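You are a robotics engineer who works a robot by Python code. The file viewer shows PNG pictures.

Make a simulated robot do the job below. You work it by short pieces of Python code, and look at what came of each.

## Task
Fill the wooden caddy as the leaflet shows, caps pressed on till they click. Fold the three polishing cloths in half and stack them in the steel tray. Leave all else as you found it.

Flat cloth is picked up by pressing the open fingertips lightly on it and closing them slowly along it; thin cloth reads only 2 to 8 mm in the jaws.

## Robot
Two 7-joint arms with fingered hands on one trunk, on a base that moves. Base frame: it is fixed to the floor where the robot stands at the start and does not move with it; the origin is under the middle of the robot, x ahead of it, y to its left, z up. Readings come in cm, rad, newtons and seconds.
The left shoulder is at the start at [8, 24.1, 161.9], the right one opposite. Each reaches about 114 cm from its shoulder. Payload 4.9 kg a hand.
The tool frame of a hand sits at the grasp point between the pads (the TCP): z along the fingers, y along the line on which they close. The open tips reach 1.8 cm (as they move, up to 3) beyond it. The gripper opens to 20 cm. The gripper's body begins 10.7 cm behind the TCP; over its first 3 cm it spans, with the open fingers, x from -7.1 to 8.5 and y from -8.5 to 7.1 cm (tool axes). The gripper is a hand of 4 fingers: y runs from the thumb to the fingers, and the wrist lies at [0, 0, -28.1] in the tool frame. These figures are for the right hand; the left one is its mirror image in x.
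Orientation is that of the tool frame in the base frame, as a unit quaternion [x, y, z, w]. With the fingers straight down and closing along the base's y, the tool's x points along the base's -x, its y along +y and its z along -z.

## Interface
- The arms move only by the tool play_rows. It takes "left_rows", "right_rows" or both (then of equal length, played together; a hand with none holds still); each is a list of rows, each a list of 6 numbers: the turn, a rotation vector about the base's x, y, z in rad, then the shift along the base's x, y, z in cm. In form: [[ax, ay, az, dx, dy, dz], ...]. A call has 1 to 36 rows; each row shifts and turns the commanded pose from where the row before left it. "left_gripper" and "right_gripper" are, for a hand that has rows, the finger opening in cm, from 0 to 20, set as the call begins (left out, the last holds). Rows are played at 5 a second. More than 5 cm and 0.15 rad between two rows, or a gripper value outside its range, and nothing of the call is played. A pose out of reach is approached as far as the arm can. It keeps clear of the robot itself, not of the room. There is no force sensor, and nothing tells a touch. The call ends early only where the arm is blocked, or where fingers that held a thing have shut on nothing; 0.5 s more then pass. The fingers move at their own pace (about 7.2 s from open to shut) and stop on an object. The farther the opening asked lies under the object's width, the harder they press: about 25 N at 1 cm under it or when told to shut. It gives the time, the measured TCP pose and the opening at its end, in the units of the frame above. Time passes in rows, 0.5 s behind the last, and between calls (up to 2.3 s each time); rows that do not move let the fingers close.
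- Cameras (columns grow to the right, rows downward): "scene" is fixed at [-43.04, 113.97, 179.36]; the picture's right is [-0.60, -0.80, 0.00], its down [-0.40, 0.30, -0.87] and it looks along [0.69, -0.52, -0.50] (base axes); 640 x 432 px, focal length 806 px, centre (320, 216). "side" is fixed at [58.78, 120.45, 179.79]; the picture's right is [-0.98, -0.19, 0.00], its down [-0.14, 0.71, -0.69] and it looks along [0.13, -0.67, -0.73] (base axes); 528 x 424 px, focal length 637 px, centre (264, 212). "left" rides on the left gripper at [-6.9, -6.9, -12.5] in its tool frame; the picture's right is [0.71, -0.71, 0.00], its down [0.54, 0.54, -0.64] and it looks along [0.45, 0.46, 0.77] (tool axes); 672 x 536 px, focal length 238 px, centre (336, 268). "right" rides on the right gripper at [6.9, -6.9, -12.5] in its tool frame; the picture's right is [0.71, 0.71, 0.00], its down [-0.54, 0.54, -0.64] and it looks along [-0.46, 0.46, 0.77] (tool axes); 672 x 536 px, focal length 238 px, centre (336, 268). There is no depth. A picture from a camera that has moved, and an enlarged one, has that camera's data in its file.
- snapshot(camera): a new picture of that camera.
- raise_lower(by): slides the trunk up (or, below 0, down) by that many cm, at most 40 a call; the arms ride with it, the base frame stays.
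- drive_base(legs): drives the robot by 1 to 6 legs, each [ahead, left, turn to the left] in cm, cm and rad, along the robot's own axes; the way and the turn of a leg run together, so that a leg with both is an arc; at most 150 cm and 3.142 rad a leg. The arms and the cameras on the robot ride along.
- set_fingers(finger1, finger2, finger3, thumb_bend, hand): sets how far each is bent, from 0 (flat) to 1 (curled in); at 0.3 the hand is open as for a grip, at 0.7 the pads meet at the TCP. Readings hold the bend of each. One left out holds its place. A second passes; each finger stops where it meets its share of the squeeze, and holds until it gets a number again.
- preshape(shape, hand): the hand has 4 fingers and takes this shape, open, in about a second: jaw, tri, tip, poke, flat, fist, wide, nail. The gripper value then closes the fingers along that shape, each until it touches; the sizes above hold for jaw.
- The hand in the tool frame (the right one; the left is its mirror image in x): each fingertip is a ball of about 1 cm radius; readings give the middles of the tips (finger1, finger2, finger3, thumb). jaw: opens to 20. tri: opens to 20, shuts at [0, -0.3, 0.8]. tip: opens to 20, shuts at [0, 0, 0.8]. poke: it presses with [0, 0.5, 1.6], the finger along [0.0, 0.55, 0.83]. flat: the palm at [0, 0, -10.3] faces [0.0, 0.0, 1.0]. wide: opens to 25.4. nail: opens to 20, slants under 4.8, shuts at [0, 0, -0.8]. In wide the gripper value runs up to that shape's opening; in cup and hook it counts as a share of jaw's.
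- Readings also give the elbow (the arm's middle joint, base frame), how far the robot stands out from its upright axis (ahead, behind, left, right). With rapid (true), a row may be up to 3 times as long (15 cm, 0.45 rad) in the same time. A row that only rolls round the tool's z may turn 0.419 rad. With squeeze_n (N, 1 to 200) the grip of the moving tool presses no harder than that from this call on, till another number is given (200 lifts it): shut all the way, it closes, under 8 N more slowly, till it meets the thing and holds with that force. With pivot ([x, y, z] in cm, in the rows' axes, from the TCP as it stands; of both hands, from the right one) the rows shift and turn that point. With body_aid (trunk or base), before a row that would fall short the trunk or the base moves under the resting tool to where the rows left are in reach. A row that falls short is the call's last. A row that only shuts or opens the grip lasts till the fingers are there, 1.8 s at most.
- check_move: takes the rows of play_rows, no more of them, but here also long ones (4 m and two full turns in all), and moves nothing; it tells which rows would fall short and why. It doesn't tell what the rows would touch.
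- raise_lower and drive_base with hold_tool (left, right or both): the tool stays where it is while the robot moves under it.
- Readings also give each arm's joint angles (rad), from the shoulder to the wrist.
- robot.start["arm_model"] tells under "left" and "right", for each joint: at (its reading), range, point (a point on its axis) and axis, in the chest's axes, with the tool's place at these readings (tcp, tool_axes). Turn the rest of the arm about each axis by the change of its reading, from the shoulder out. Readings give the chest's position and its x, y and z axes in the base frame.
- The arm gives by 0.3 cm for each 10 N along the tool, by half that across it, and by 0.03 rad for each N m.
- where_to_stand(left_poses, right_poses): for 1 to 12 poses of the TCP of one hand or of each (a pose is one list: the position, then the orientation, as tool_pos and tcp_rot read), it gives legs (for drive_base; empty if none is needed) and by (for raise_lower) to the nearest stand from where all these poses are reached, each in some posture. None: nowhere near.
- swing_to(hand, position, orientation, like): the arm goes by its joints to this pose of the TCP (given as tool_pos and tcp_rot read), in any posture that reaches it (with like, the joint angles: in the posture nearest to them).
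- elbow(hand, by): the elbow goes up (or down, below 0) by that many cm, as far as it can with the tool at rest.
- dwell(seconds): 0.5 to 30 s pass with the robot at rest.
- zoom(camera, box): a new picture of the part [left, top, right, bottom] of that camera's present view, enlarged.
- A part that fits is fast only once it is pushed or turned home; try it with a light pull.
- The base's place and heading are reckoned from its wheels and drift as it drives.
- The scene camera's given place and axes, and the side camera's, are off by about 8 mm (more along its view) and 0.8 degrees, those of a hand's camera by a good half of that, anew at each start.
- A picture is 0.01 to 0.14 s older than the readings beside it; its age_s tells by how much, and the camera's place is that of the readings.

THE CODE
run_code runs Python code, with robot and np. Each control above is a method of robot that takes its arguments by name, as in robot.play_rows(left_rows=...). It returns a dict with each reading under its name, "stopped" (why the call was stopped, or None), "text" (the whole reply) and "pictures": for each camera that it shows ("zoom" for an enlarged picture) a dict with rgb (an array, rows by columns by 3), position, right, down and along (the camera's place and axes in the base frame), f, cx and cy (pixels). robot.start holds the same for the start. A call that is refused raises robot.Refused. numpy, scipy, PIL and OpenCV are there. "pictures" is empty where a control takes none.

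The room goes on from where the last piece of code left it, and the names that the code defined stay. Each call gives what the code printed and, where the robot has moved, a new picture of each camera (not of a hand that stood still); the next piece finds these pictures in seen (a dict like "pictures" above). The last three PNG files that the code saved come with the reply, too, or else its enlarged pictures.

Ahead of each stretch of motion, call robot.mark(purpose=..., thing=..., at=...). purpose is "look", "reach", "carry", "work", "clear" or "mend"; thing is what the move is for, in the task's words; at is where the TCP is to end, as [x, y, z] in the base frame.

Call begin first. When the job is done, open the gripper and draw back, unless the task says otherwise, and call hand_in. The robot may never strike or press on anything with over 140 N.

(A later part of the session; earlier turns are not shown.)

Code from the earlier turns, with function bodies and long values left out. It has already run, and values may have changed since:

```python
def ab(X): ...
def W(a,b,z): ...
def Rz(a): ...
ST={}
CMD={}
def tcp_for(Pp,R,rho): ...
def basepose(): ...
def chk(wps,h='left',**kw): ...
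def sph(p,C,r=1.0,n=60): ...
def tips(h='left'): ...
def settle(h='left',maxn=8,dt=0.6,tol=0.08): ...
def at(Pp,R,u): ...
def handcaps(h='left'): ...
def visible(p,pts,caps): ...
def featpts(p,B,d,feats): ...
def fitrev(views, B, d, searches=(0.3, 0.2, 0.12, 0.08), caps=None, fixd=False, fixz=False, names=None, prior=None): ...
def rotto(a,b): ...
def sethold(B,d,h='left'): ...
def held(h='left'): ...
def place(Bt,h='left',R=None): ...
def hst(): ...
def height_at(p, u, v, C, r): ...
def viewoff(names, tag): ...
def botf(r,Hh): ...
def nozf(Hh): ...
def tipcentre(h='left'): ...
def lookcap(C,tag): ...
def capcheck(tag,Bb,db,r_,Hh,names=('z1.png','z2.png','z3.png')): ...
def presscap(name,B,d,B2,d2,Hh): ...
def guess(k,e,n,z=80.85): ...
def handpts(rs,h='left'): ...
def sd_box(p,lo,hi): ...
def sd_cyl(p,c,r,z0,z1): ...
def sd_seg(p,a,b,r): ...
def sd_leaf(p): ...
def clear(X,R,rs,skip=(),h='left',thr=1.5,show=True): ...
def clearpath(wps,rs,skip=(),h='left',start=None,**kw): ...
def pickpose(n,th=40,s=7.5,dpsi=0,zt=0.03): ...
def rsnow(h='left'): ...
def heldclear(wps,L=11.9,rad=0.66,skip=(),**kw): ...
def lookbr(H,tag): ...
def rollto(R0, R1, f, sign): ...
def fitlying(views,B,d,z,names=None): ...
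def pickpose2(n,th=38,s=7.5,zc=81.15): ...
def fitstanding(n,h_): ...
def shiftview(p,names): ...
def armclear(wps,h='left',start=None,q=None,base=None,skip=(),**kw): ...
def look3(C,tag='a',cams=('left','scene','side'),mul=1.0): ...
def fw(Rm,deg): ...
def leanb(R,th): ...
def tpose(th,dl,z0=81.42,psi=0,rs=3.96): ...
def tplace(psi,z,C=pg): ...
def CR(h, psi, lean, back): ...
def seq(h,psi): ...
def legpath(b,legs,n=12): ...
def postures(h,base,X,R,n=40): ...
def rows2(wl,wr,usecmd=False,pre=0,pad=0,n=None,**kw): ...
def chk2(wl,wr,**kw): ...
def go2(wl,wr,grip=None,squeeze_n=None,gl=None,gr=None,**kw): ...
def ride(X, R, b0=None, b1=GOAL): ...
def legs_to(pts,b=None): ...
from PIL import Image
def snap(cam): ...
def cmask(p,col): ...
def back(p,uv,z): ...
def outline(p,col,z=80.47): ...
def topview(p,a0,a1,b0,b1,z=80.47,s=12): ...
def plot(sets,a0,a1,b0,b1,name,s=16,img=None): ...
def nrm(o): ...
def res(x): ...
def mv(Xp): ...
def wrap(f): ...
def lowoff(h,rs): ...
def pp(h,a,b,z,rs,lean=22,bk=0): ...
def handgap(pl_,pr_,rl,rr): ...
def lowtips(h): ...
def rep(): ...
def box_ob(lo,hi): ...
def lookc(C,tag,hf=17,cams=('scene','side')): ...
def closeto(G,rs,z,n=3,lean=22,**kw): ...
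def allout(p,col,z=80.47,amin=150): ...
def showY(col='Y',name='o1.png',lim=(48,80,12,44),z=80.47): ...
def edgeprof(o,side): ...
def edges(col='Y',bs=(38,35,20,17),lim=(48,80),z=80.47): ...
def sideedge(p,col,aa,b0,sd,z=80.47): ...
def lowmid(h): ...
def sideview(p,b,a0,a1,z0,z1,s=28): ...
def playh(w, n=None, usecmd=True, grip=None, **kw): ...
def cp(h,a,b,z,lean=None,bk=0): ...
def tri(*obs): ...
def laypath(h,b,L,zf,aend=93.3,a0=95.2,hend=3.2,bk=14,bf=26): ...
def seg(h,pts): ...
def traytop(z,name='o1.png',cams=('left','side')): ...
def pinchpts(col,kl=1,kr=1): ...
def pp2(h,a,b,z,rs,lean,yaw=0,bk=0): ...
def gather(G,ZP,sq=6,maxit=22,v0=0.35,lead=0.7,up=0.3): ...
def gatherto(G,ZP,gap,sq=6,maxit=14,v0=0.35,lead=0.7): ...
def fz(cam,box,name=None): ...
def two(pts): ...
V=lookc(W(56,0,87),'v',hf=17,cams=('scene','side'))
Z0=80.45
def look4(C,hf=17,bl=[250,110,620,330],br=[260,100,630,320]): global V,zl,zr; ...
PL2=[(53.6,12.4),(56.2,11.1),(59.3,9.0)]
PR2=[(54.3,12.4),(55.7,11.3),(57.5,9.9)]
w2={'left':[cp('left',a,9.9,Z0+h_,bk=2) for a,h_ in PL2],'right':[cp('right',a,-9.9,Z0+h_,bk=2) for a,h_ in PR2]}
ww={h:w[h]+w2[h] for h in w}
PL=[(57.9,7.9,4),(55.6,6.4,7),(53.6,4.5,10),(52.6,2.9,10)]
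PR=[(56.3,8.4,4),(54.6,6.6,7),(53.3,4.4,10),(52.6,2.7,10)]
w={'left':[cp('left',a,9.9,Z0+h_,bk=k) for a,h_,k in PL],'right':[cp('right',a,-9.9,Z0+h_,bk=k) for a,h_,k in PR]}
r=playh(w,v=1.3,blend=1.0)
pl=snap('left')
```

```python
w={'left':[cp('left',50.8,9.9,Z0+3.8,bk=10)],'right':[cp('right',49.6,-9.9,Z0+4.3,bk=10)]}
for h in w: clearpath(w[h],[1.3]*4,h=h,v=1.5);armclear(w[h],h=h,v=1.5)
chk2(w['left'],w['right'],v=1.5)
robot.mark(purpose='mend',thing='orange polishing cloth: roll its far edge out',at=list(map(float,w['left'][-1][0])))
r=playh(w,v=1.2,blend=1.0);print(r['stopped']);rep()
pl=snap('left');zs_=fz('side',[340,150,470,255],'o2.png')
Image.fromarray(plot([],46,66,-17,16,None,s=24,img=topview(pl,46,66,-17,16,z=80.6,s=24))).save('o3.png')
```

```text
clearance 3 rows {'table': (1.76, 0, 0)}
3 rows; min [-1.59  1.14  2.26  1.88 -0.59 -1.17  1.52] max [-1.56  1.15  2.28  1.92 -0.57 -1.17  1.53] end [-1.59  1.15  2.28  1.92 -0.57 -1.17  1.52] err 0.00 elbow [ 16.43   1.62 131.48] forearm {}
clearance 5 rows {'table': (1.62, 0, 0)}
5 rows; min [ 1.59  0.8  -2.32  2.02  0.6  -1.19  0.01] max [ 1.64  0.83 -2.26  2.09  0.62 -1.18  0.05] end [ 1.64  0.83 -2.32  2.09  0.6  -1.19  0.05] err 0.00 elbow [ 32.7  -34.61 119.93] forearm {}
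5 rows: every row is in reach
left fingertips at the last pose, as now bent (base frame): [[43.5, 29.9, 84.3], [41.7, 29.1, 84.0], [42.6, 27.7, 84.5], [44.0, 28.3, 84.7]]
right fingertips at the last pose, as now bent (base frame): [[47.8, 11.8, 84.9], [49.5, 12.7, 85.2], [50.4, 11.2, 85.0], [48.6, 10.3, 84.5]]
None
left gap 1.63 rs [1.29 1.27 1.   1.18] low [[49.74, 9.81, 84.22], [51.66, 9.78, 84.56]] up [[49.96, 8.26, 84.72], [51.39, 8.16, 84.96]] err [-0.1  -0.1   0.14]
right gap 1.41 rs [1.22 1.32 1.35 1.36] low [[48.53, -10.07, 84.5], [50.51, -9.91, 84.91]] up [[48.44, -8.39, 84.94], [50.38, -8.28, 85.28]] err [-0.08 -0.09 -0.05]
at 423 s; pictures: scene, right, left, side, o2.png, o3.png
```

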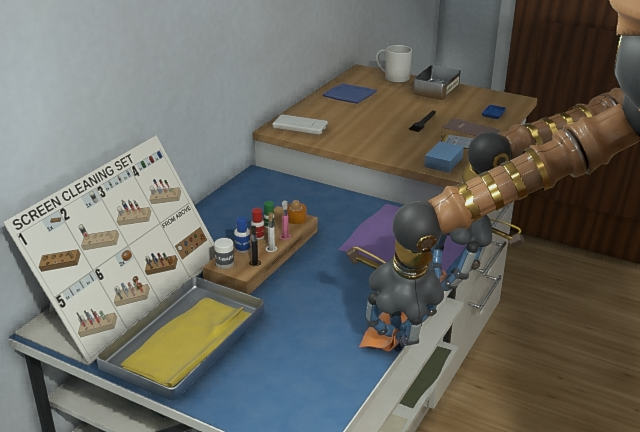

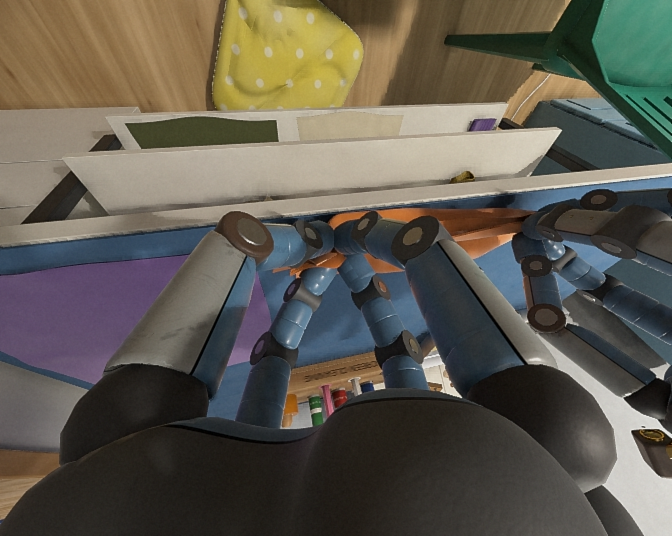

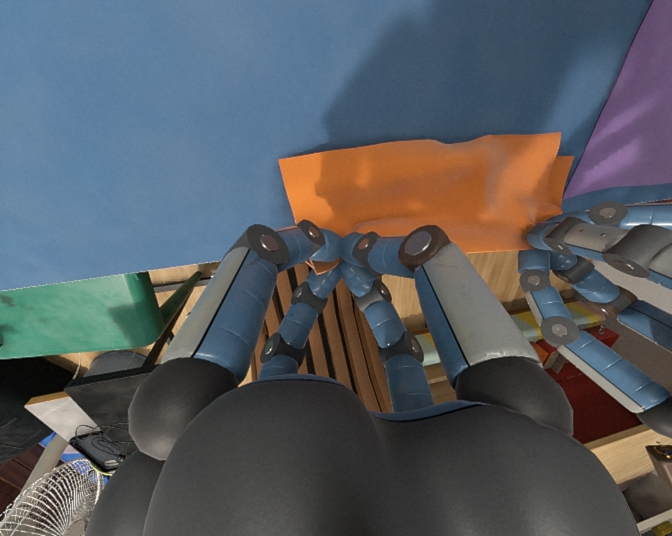

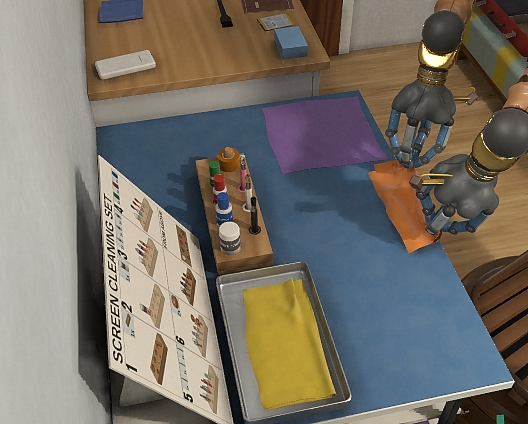

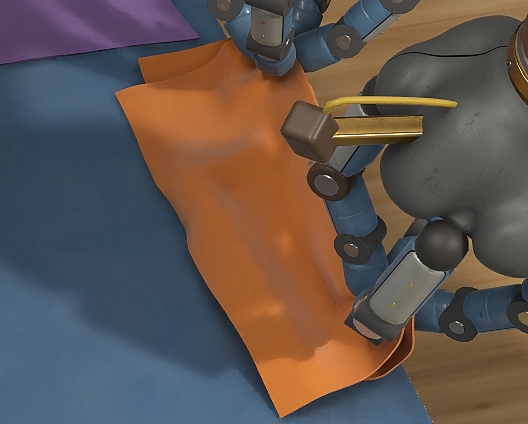

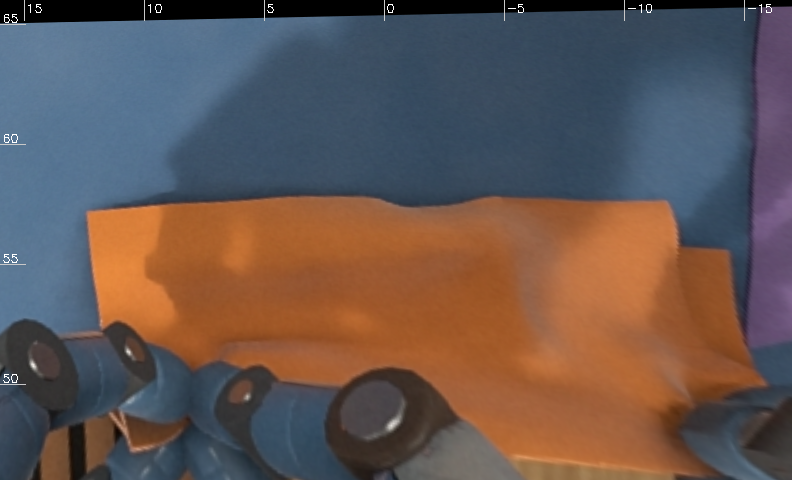

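```python
w={'left':[cp('left',52.6,9.9,Z0+3.0,bk=10)],'right':[cp('right',52.3,-9.9,Z0+3.0,bk=10)]}
w2={'left':[cp('left',52.6,9.9,Z0+5.0,bk=10),cp('left',53.3,9.5,Z0+7.2,lean=8,bk=12),cp('left',56,9.0,Z0+7.5,lean=4,bk=15)],
    'right':[cp('right',52.3,-9.9,Z0+5.0,bk=10),cp('right',53.2,-9.9,Z0+7.2,lean=8,bk=12),cp('right',56,-10.2,Z0+7.5,lean=4,bk=15)]}
print(handgap(w2['left'][-1],w2['right'][-1],2.72,2.72))
chk2(w['left']+w2['left'],w['right']+w2['right'],v=1.5)
robot.mark(purpose='mend',thing='orange polishing cloth: lay it down and let go',at=list(map(float,w['left'][-1][0])))
r=playh(w,v=1.4);print(r['stopped'])
r=playh({h:[CMD[h]] for h in w},n=3,grip=3.44);rep()
pl=snap('left');zs_=fz('side',[340,150,470,255],'o2.png')
```

```text
5.21580868997005
9 rows: every row is in reach
left fingertips at the last pose, as now bent (base frame): [[48.7, 31.2, 88.1], [46.9, 30.4, 87.6], [47.8, 29.0, 87.9], [49.2, 29.5, 88.2]]
right fingertips at the last pose, as now bent (base frame): [[53.8, 14.1, 87.9], [55.4, 15.1, 88.3], [56.4, 13.5, 88.3], [54.6, 12.6, 87.7]]
None
left gap 3.31 rs [2.6  2.66 2.61 2.69] low [[50.81, 10.82, 82.61], [54.46, 10.79, 83.28]] up [[50.65, 7.25, 83.47], [54.45, 7.17, 84.05]] err [-0.01 -0.03  0.02]
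right gap 3.5 rs [2.74 2.7  2.72 2.69] low [[50.4, -10.78, 82.77], [54.12, -10.9, 83.34]] up [[50.24, -7.07, 83.63], [54.07, -7.14, 84.27]] err [ 0.01  0.04 -0.01]
at 427 s; pictures: scene, right, left, side, o2.png
```

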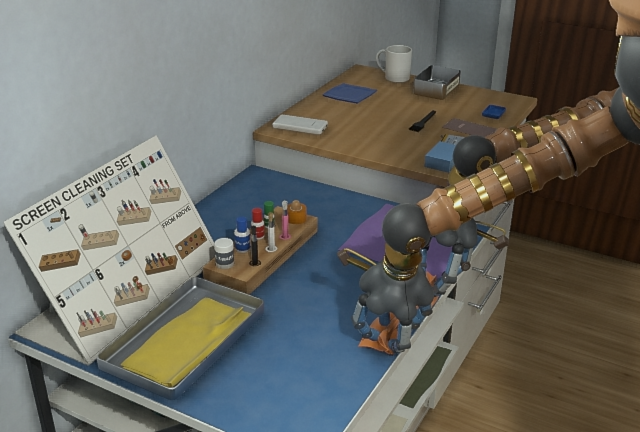

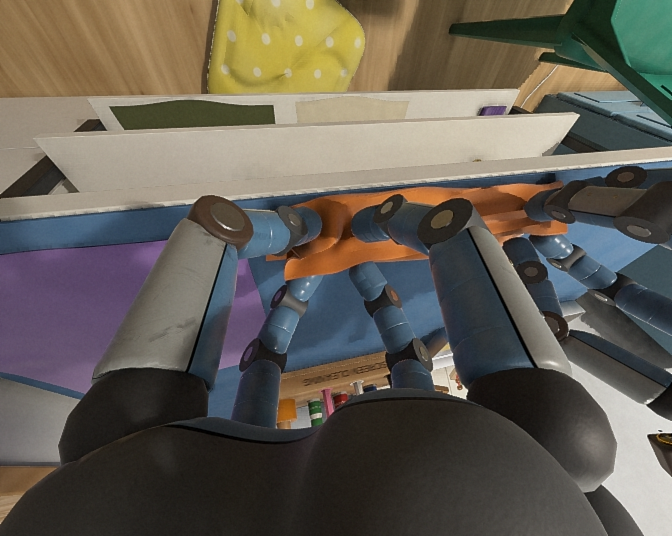

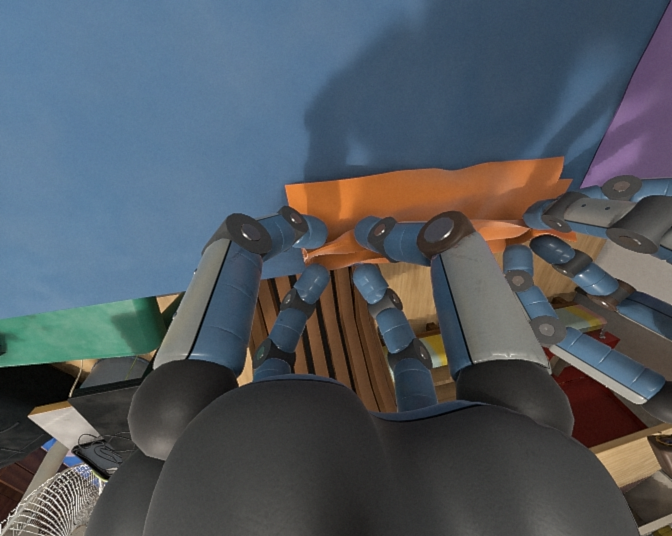

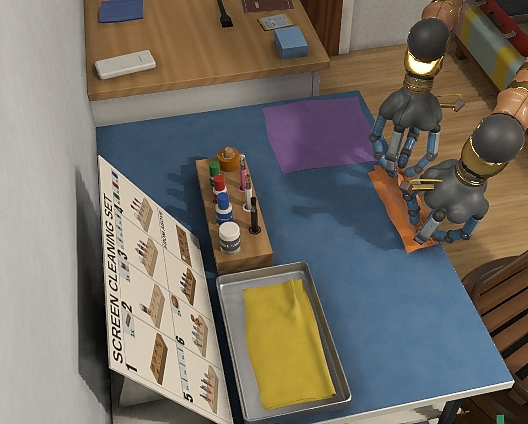

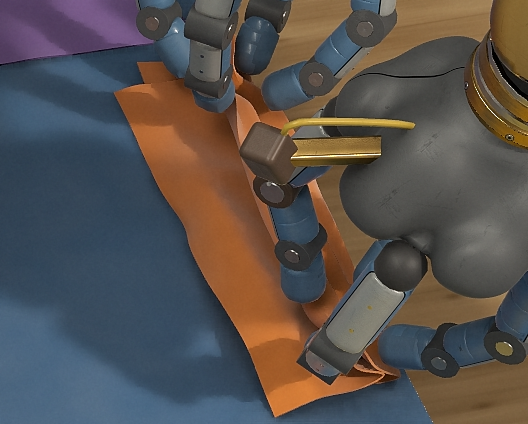

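```python
robot.mark(purpose='mend',thing='orange polishing cloth: go to its far edge to draw it flat',at=list(map(float,w2['left'][-1][0])))
r=playh(w2,v=1.6,blend=1.5);print(r['stopped']);rep()
pl=snap('left');prr=snap('right');zs_=fz('side',[340,150,470,255],'o2.png')
Image.fromarray(np.concatenate([plot([],45,63,-17,16,None,s=24,img=topview(p_,45,63,-17,16,z=80.5,s=24)) for p_ in(pl,prr)],0)).save('o3.png')
```

```text
None
left gap 3.31 rs [2.6  2.66 2.61 2.69] low [[54.29, 10.05, 87.12], [57.86, 10.0, 88.12]] up [[54.18, 6.39, 87.4], [57.92, 6.31, 88.33]] err [0.01 0.01 0.04]
right gap 3.5 rs [2.74 2.7  2.72 2.69] low [[54.09, -11.15, 87.28], [57.74, -11.29, 88.2]] up [[54.02, -7.34, 87.54], [57.77, -7.42, 88.54]] err [-0.03  0.01  0.02]
at 428 s; pictures: scene, right, left, side, o2.png, o3.png
```

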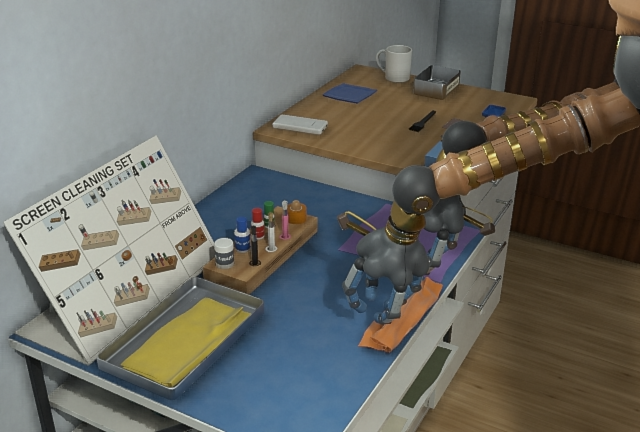

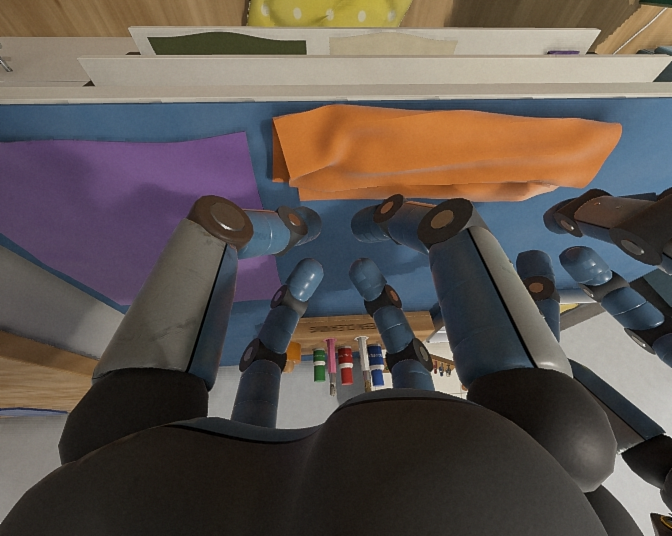

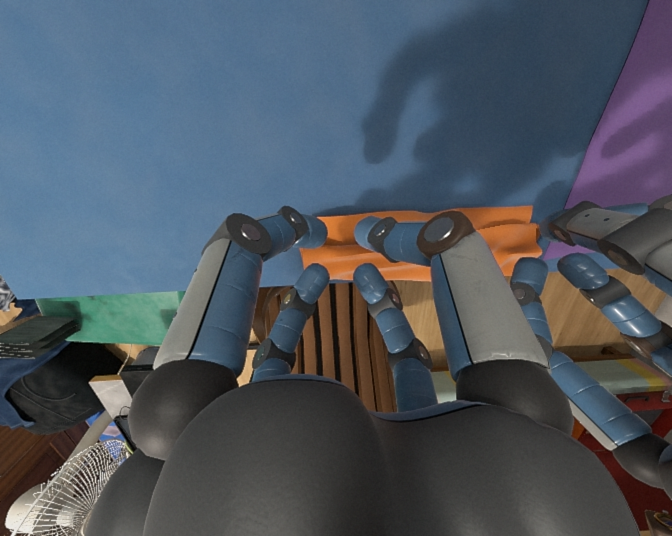

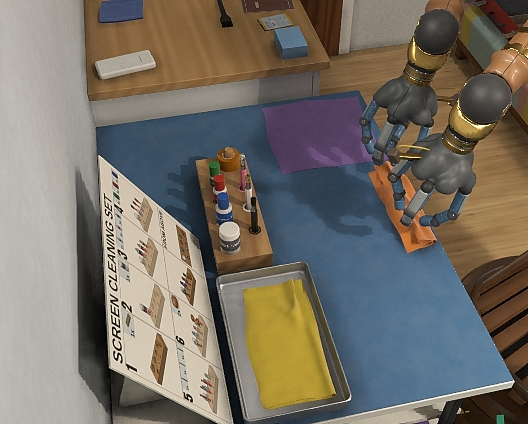

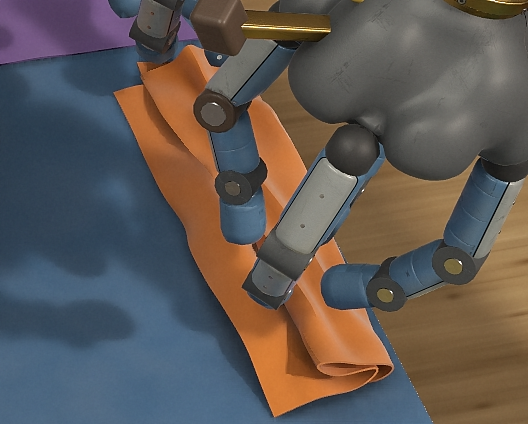

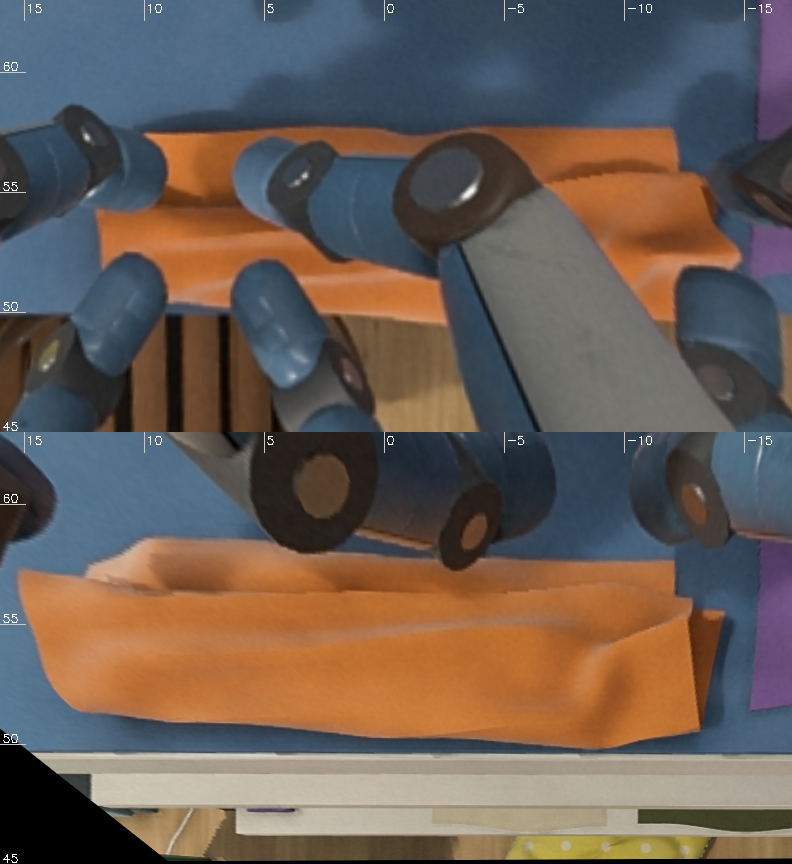

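```python
def dragpose(a,b,z,rs,tilt=9,yaw=0,tz=0.8):
    R=Rz(yaw)@CR('left',0,0,-tilt);return (W(a,b,z)-R@np.array([-rs/2,-rs/2,tz]),R)
RS=10.4
for a in(57.4,77.3):
    X,R=dragpose(a,1.2,81.4,RS);print([ab(X+R@np.array(t)).round(1).tolist() for t in([-RS,0,.8],[0,RS,.8],[RS,0,.8],[0,-RS,.8])]);clear(X,R,[RS]*4,thr=4)
wl=[dragpose(58.5,3,87,RS,tilt=2),dragpose(57.6,1.2,84.5,RS)]
wr=[pp('right',60,-20,89,5.45,13),pp('right',63,-25,88,5.45,13)]
print('gap',[round(handgap(dragpose(a,1.2,81.4,RS),wr[-1],RS,5.45),1) for a in(57.4,64,70,77.3)],handgap(wl[0],wr[0],6,5.45))
clearpath(wr,[5.45]*4,h='right');armclear(wr,h='right');armclear(wl+[dragpose(57.4,1.2,81.4,RS),dragpose(77.3,1.2,81.4,RS)])
chk2(wl+[dragpose(57.4,1.2,81.4,RS),dragpose(77.3,1.2,81.4,RS)],wr)
```

```text
[[57.4, 8.6, 81.4], [42.9, 8.6, 83.7], [42.9, -6.2, 83.7], [57.4, -6.2, 81.4]]
{'table': (0.08, 0)}
[[77.3, 8.6, 81.4], [62.8, 8.6, 83.7], [62.8, -6.2, 83.7], [77.3, -6.2, 81.4]]
{'table': (0.08, 0), 'in_black': (1.81, 6), 'tray': (2.02, 3)}
gap [9.6, 10.0, 9.0, 9.4] 6.312398196574459
clearance 7 rows {}
7 rows; min [ 1.35  0.84 -2.15  1.73  0.53 -1.35 -0.26] max [ 1.43  0.94 -1.85  2.08  1.1  -1.32  0.17] end [ 1.35  0.94 -1.85  1.73  1.1  -1.33 -0.26] err 0.00 elbow [ 43.28 -32.07 124.76] forearm {}
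13 rows; min [-1.6   1.14  1.91  0.81 -1.46 -1.2   1.72] max [-0.96  1.28  2.17  1.86 -0.83 -1.    2.36] end [-0.96  1.14  1.91  0.81 -1.46 -1.2   2.36] err 0.00 elbow [ 33.74  20.43 132.2 ] forearm {}
13 rows: every row is in reach
left fingertips at the last pose, as now bent (base frame): [[64.7, 31.5, 82.2], [61.3, 30.0, 82.8], [62.8, 26.5, 82.8], [66.2, 28.0, 82.1]]
right fingertips at the last pose, as now bent (base frame): [[63.8, 6.6, 89.2], [67.3, 8.1, 89.2], [68.8, 4.7, 88.4], [65.3, 3.2, 88.4]]
at 428 s; pictures: scene, side
```

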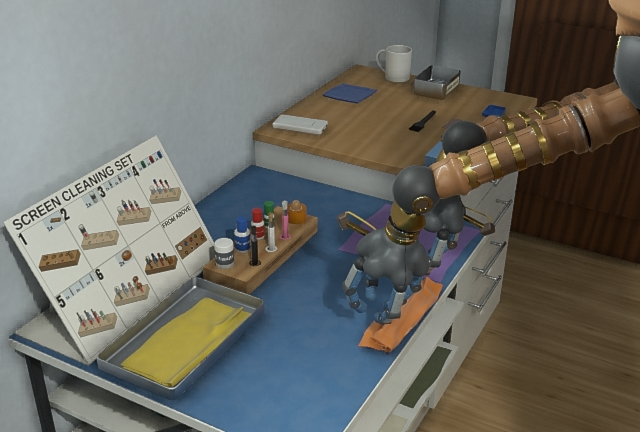

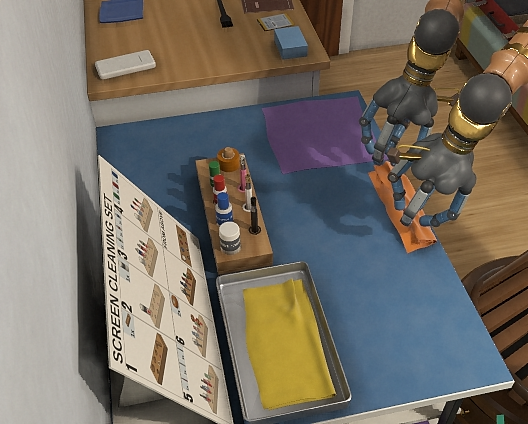

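```python
wl=[dragpose(61,3.5,87.3,RS,tilt=0),dragpose(58.2,1.2,85.5,RS)]
wr=[pp('right',59.5,-18,88.5,5.45,10),pp('right',63,-22,88,5.45,13)]
print(handgap(wl[0],wr[0],7,5.45),handgap(wl[1],wr[1],RS,5.45))
robot.mark(purpose='mend',thing='orange polishing cloth: reach its far edge to draw it flat',at=list(map(float,wl[-1][0])))
r=playh({'left':wl,'right':wr},n=22,grip={'left':18.8,'right':8.9},squeeze_n=7.5);print(r['stopped']);rep()
pl=snap('left');prr=snap('right');zs_=fz('side',[340,150,470,255],'o2.png')
Image.fromarray(np.concatenate([plot([],45,63,-17,16,None,s=24,img=topview(p_,45,63,-17,16,z=80.5,s=24)) for p_ in(pl,prr)],0)).save('o3.png')
```

```text
5.745084762232973 5.654368208640223
None
left gap 18.73 rs [10.4  10.38 10.42 10.39] low [[43.77, 8.55, 87.9], [58.29, 8.51, 85.54]] up [[43.72, -6.18, 87.88], [58.22, -6.17, 85.54]] err [ 0.05 -0.01  0.06]
right gap 8.97 rs [5.41 5.29 5.53 5.42] low [[59.16, -21.87, 87.97], [66.92, -21.97, 87.97]] up [[59.19, -14.42, 89.68], [66.75, -14.51, 89.65]] err [ 0.01  0.09 -0.04]
at 433 s; pictures: scene, right, left, side, o2.png, o3.png
```

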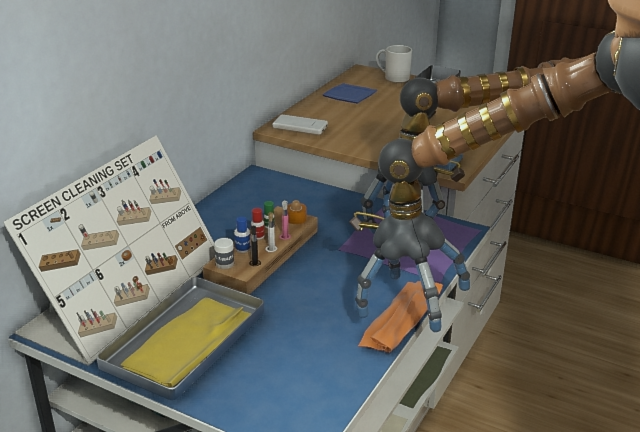

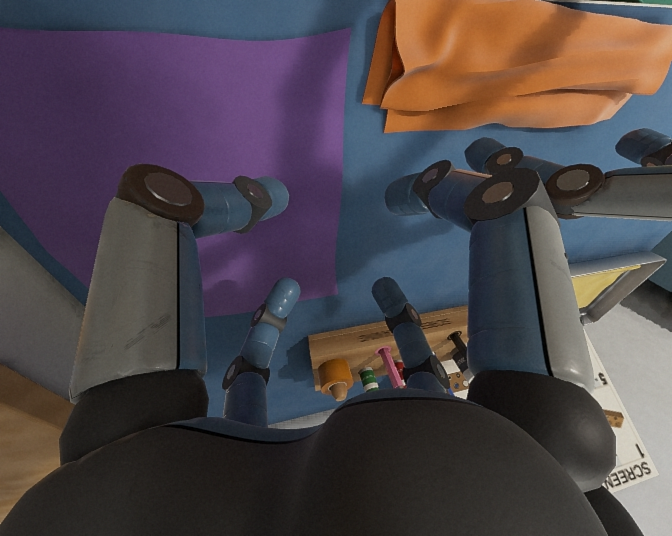

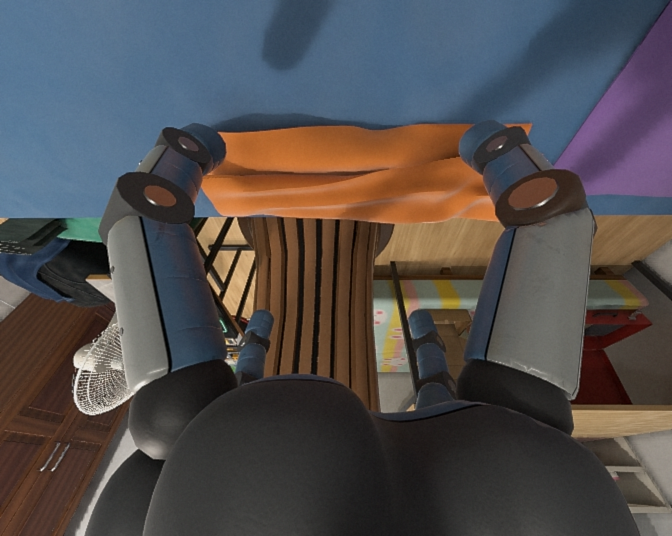

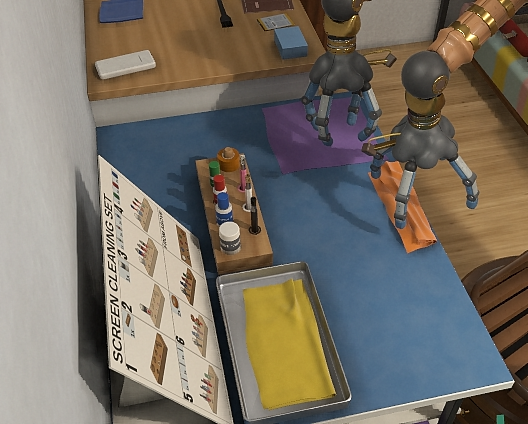

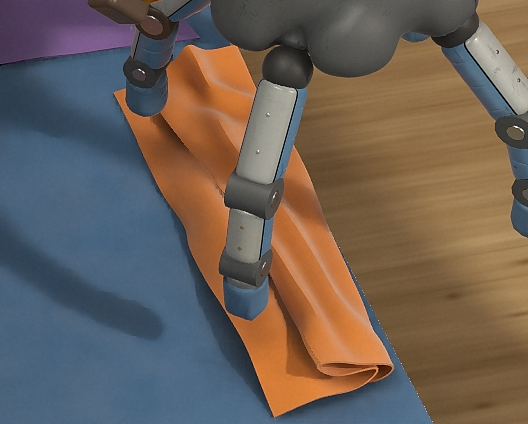

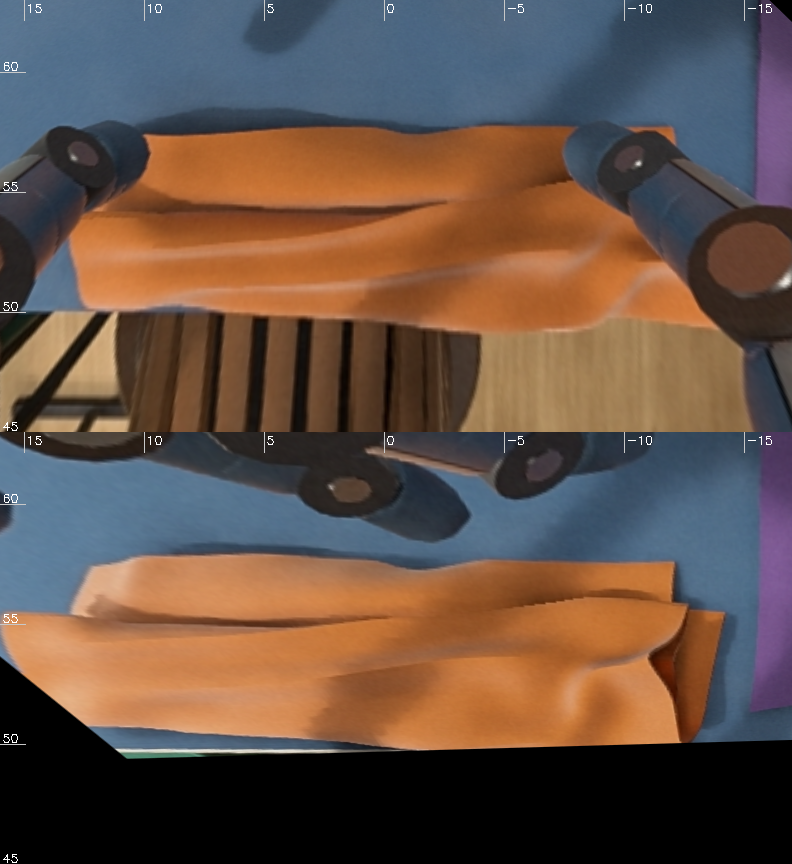

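```python
tz=float(np.mean([t[2] for t in ST['left_fingertips']]));print(tz)
robot.mark(purpose='mend',thing='orange polishing cloth: press its far edge and draw it flat',at=list(map(float,dragpose(77.3,1.2,81.05,RS,tz=tz)[0])))
r=playh({'left':[dragpose(57.5,1.2,82.6,RS,tz=tz),dragpose(57.45,1.2,81.05,RS,tz=tz)]},v=1.2,blend=0.8);print(r['stopped']);rep()
zl=fz('left',[140,60,540,250],'o1.png')
```

```text
0.7925
None
left gap 18.73 rs [10.4  10.38 10.42 10.3 ] low [[43.03, 8.58, 83.52], [57.56, 8.51, 81.27]] up [[42.96, -6.16, 83.58], [57.38, -6.15, 81.34]] err [0.06 0.01 0.23]
right gap 8.97 rs [5.41 5.29 5.53 5.42] low [[59.09, -21.91, 88.0], [66.86, -22.01, 88.01]] up [[59.12, -14.46, 89.7], [66.68, -14.55, 89.69]] err [-0.06  0.06 -0.01]
at 435 s; pictures: scene, left, side, o1.png
```

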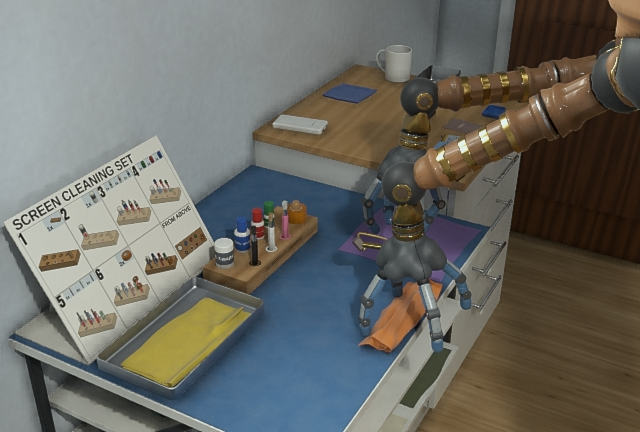

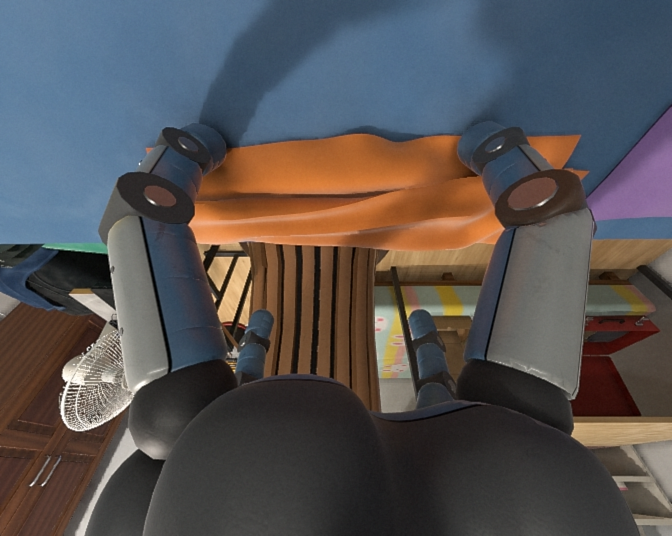

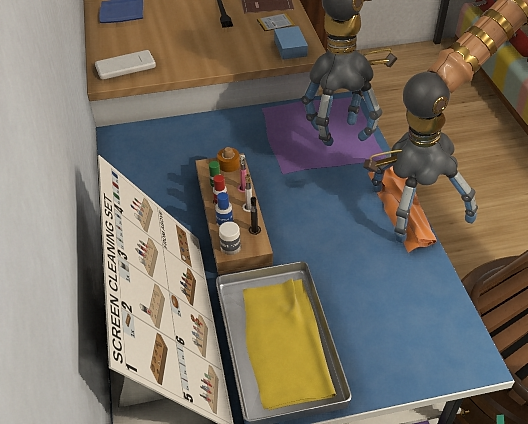

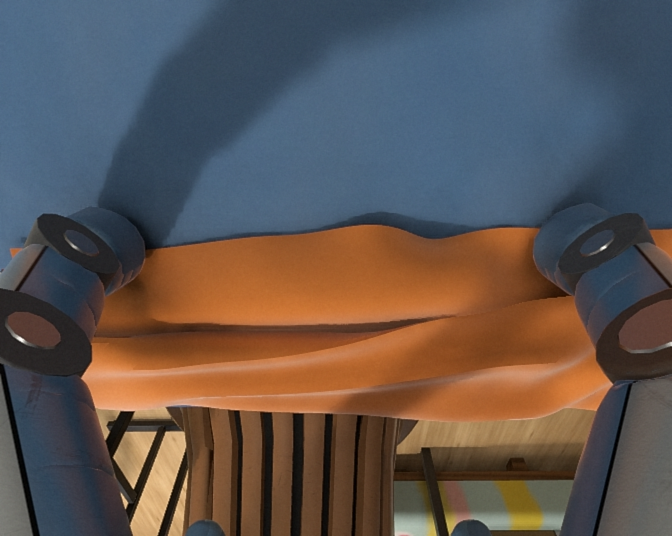

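```python
pl=snap('left');prr=snap('right');zs_=fz('side',[380,200,450,260],'o2.png');zc=fz('scene',[340,295,430,360],'o1.png')
Image.fromarray(np.concatenate([plot([],49,63,-17,16,None,s=24,img=topview(p_,49,63,-17,16,z=80.5,s=24)) for p_ in(pl,prr)],0)).save('o3.png')
```

```text
at 435 s; pictures: o2.png, o1.png, o3.png
```

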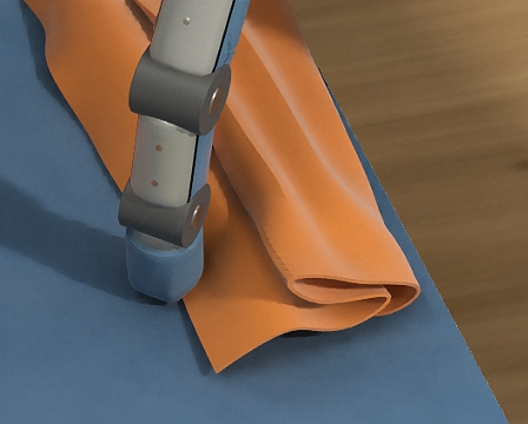

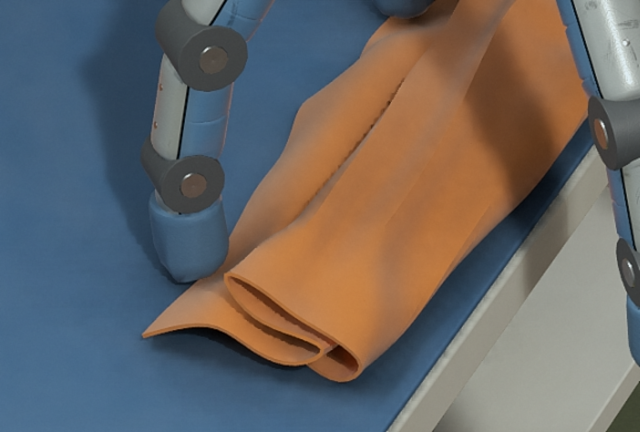

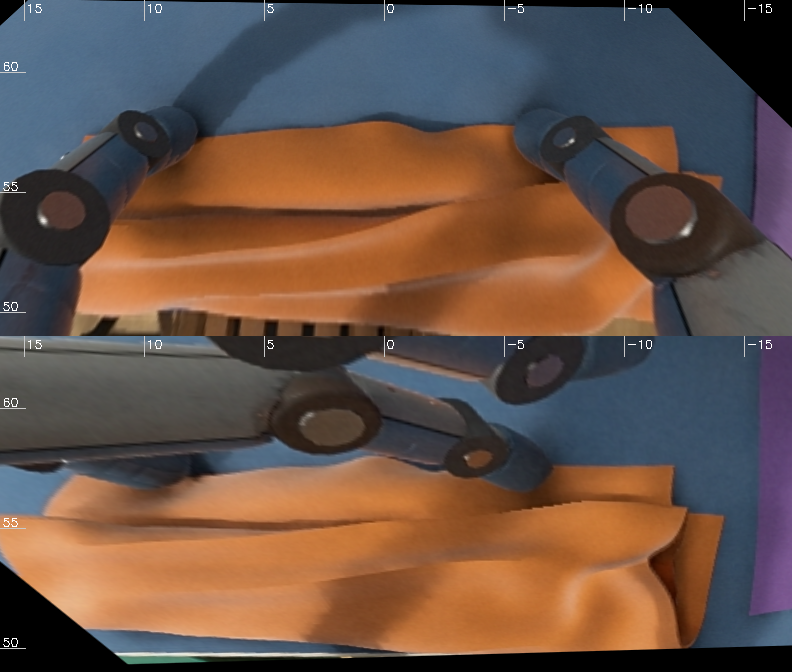

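```python
r=playh({'left':[dragpose(60.5,1.2,81.0,RS,tz=tz)]},n=5);print(r['stopped']);rep()
def tv2(a0=47,a1=66,name='o3.png',s=22):
    pl=snap('left');prr=snap('right')
    Image.fromarray(np.concatenate([plot([],a0,a1,-17,16,None,s=s,img=topview(p_,a0,a1,-17,16,z=80.5,s=s)) for p_ in(pl,prr)],0)).save(name)
tv2()
```

```text
None
left gap 18.66 rs [10.37 10.38 10.42 10.3 ] low [[46.03, 8.48, 83.47], [60.57, 8.35, 81.27]] up [[45.94, -6.26, 83.46], [60.36, -6.27, 81.27]] err [ 0.   -0.11  0.22]
right gap 8.97 rs [5.41 5.29 5.53 5.42] low [[59.13, -21.92, 87.98], [66.9, -22.01, 87.99]] up [[59.16, -14.47, 89.68], [66.72, -14.55, 89.67]] err [-0.02  0.05 -0.03]
at 436 s; pictures: scene, left, side, o3.png
```

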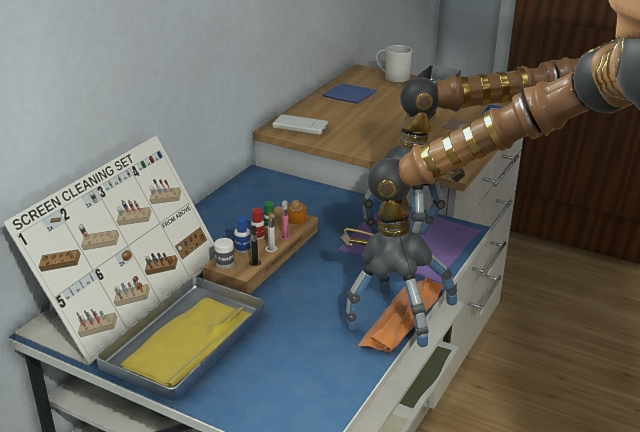

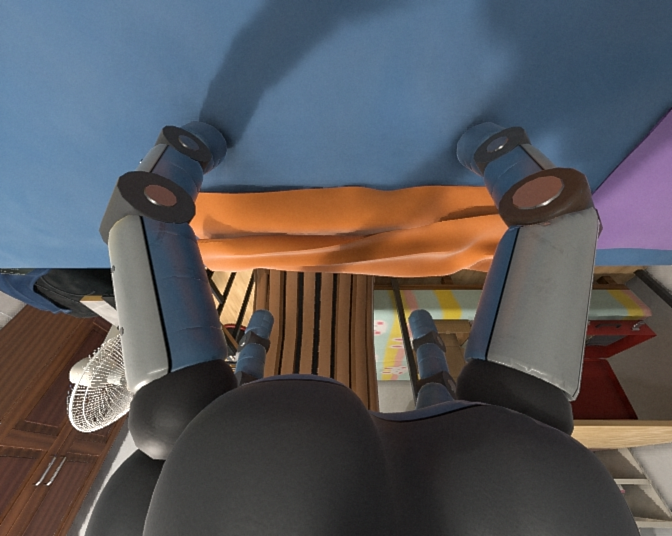

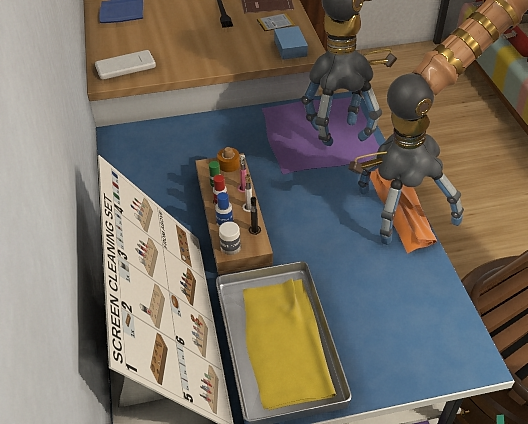

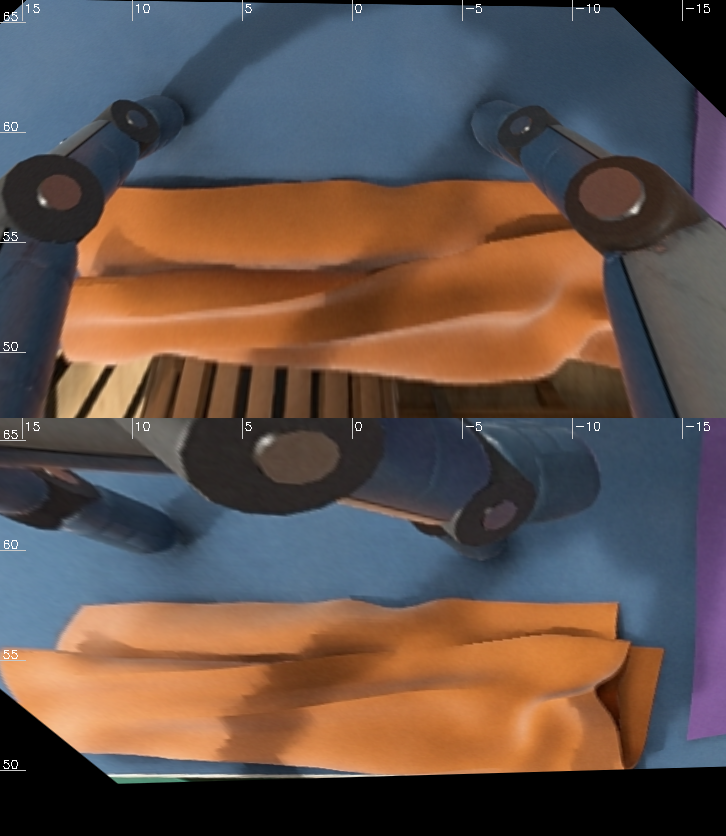

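```python
YW=0.025
robot.mark(purpose='mend',thing='orange polishing cloth: press 1 cm inside its far edge and draw it flat',at=list(map(float,dragpose(77.3,1.2,81.05,RS,tz=tz)[0])))
r=playh({'left':[dragpose(60.0,1.25,83.2,RS,tz=tz,yaw=YW/2),dragpose(56.75,1.3,83.4,RS,tz=tz,yaw=YW),dragpose(56.62,1.3,81.05,RS,tz=tz,yaw=YW)]},v=1.3,blend=1.0);print(r['stopped']);rep()
tv2();zs_=fz('side',[380,200,450,260],'o2.png');zc=fz('scene',[340,295,430,360],'o1.png')
```

```text
None
left gap 18.73 rs [10.27 10.38 10.42 10.37] low [[42.0, 8.29, 83.47], [56.34, 8.58, 81.27]] up [[42.3, -6.45, 83.49], [56.78, -6.11, 81.26]] err [ 0.04 -0.03  0.19]
right gap 8.97 rs [5.41 5.29 5.53 5.42] low [[59.1, -21.91, 88.0], [66.87, -22.01, 88.01]] up [[59.13, -14.46, 89.7], [66.69, -14.55, 89.69]] err [-0.06  0.05 -0.01]
at 439 s; pictures: scene, left, side, o3.png, o2.png, o1.png
```

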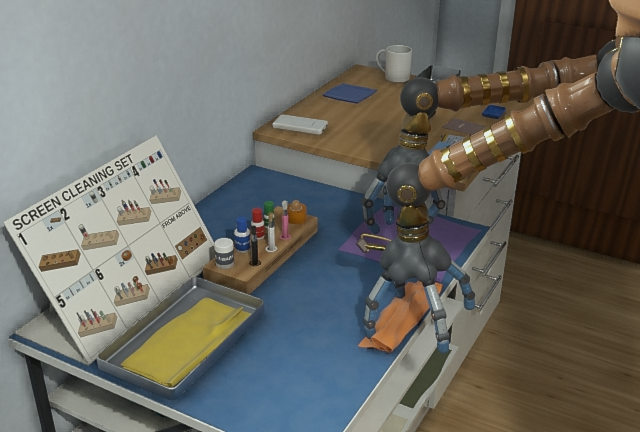

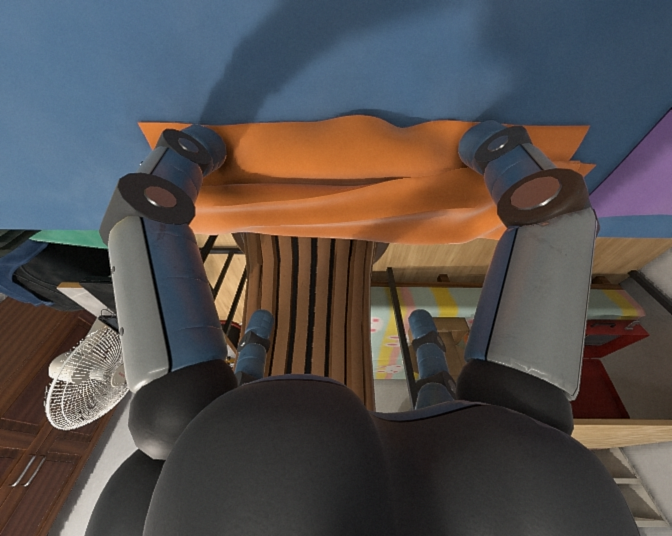

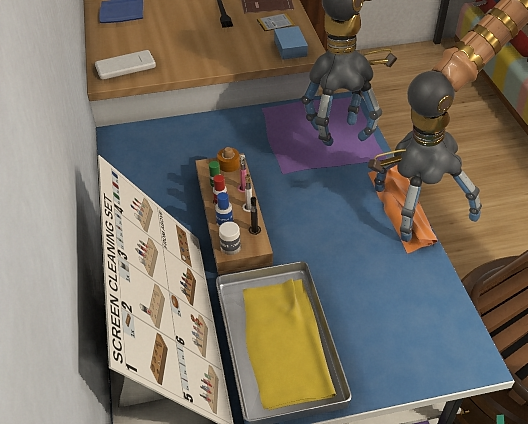

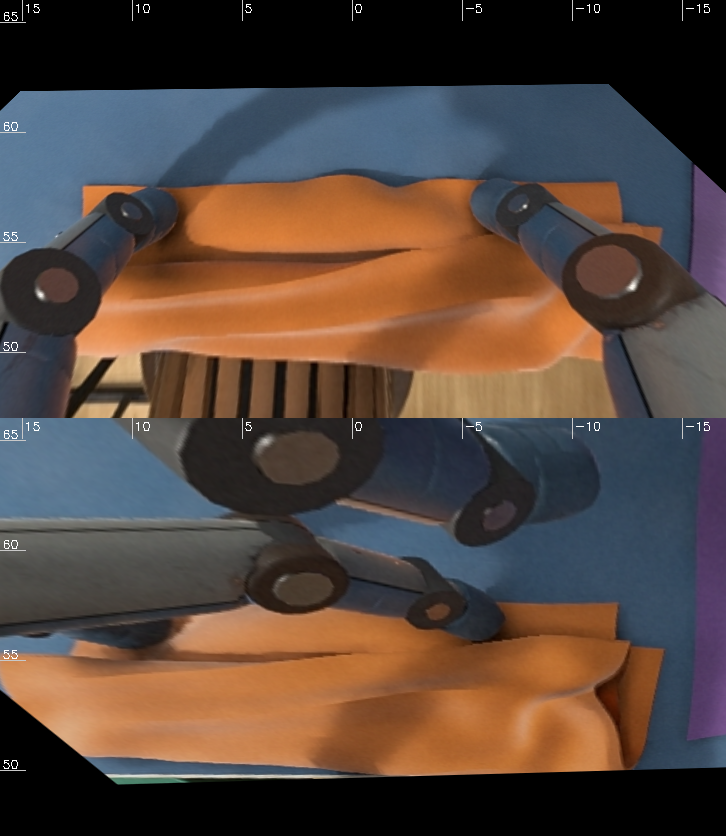

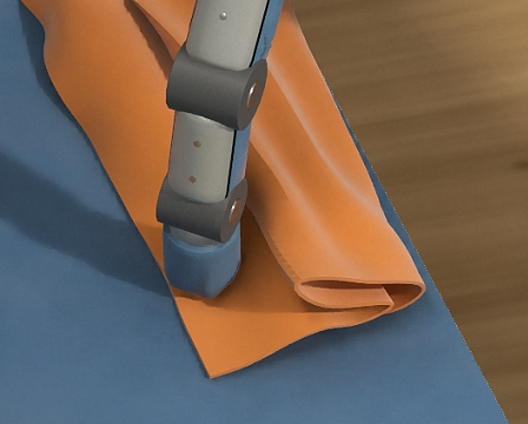

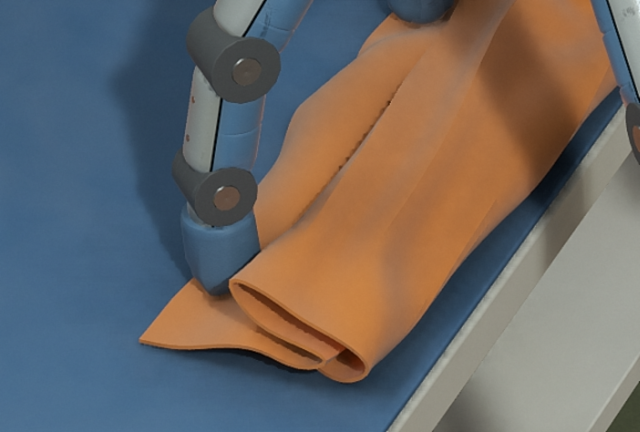

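```python
r=playh({'left':[dragpose(60.1,1.3,81.0,RS,tz=tz,yaw=YW)]},n=6);print(r['stopped']);rep()
tv2()
```

```text
None
left gap 18.7 rs [10.33 10.38 10.42 10.31] low [[45.44, 8.22, 83.45], [59.92, 8.49, 81.32]] up [[45.74, -6.51, 83.46], [60.21, -6.12, 81.35]] err [-0.   -0.09  0.23]
right gap 8.97 rs [5.41 5.29 5.53 5.42] low [[59.12, -21.91, 87.99], [66.89, -22.01, 88.0]] up [[59.15, -14.46, 89.69], [66.72, -14.55, 89.68]] err [-0.03  0.05 -0.02]
at 440 s; pictures: scene, left, side, o3.png
```

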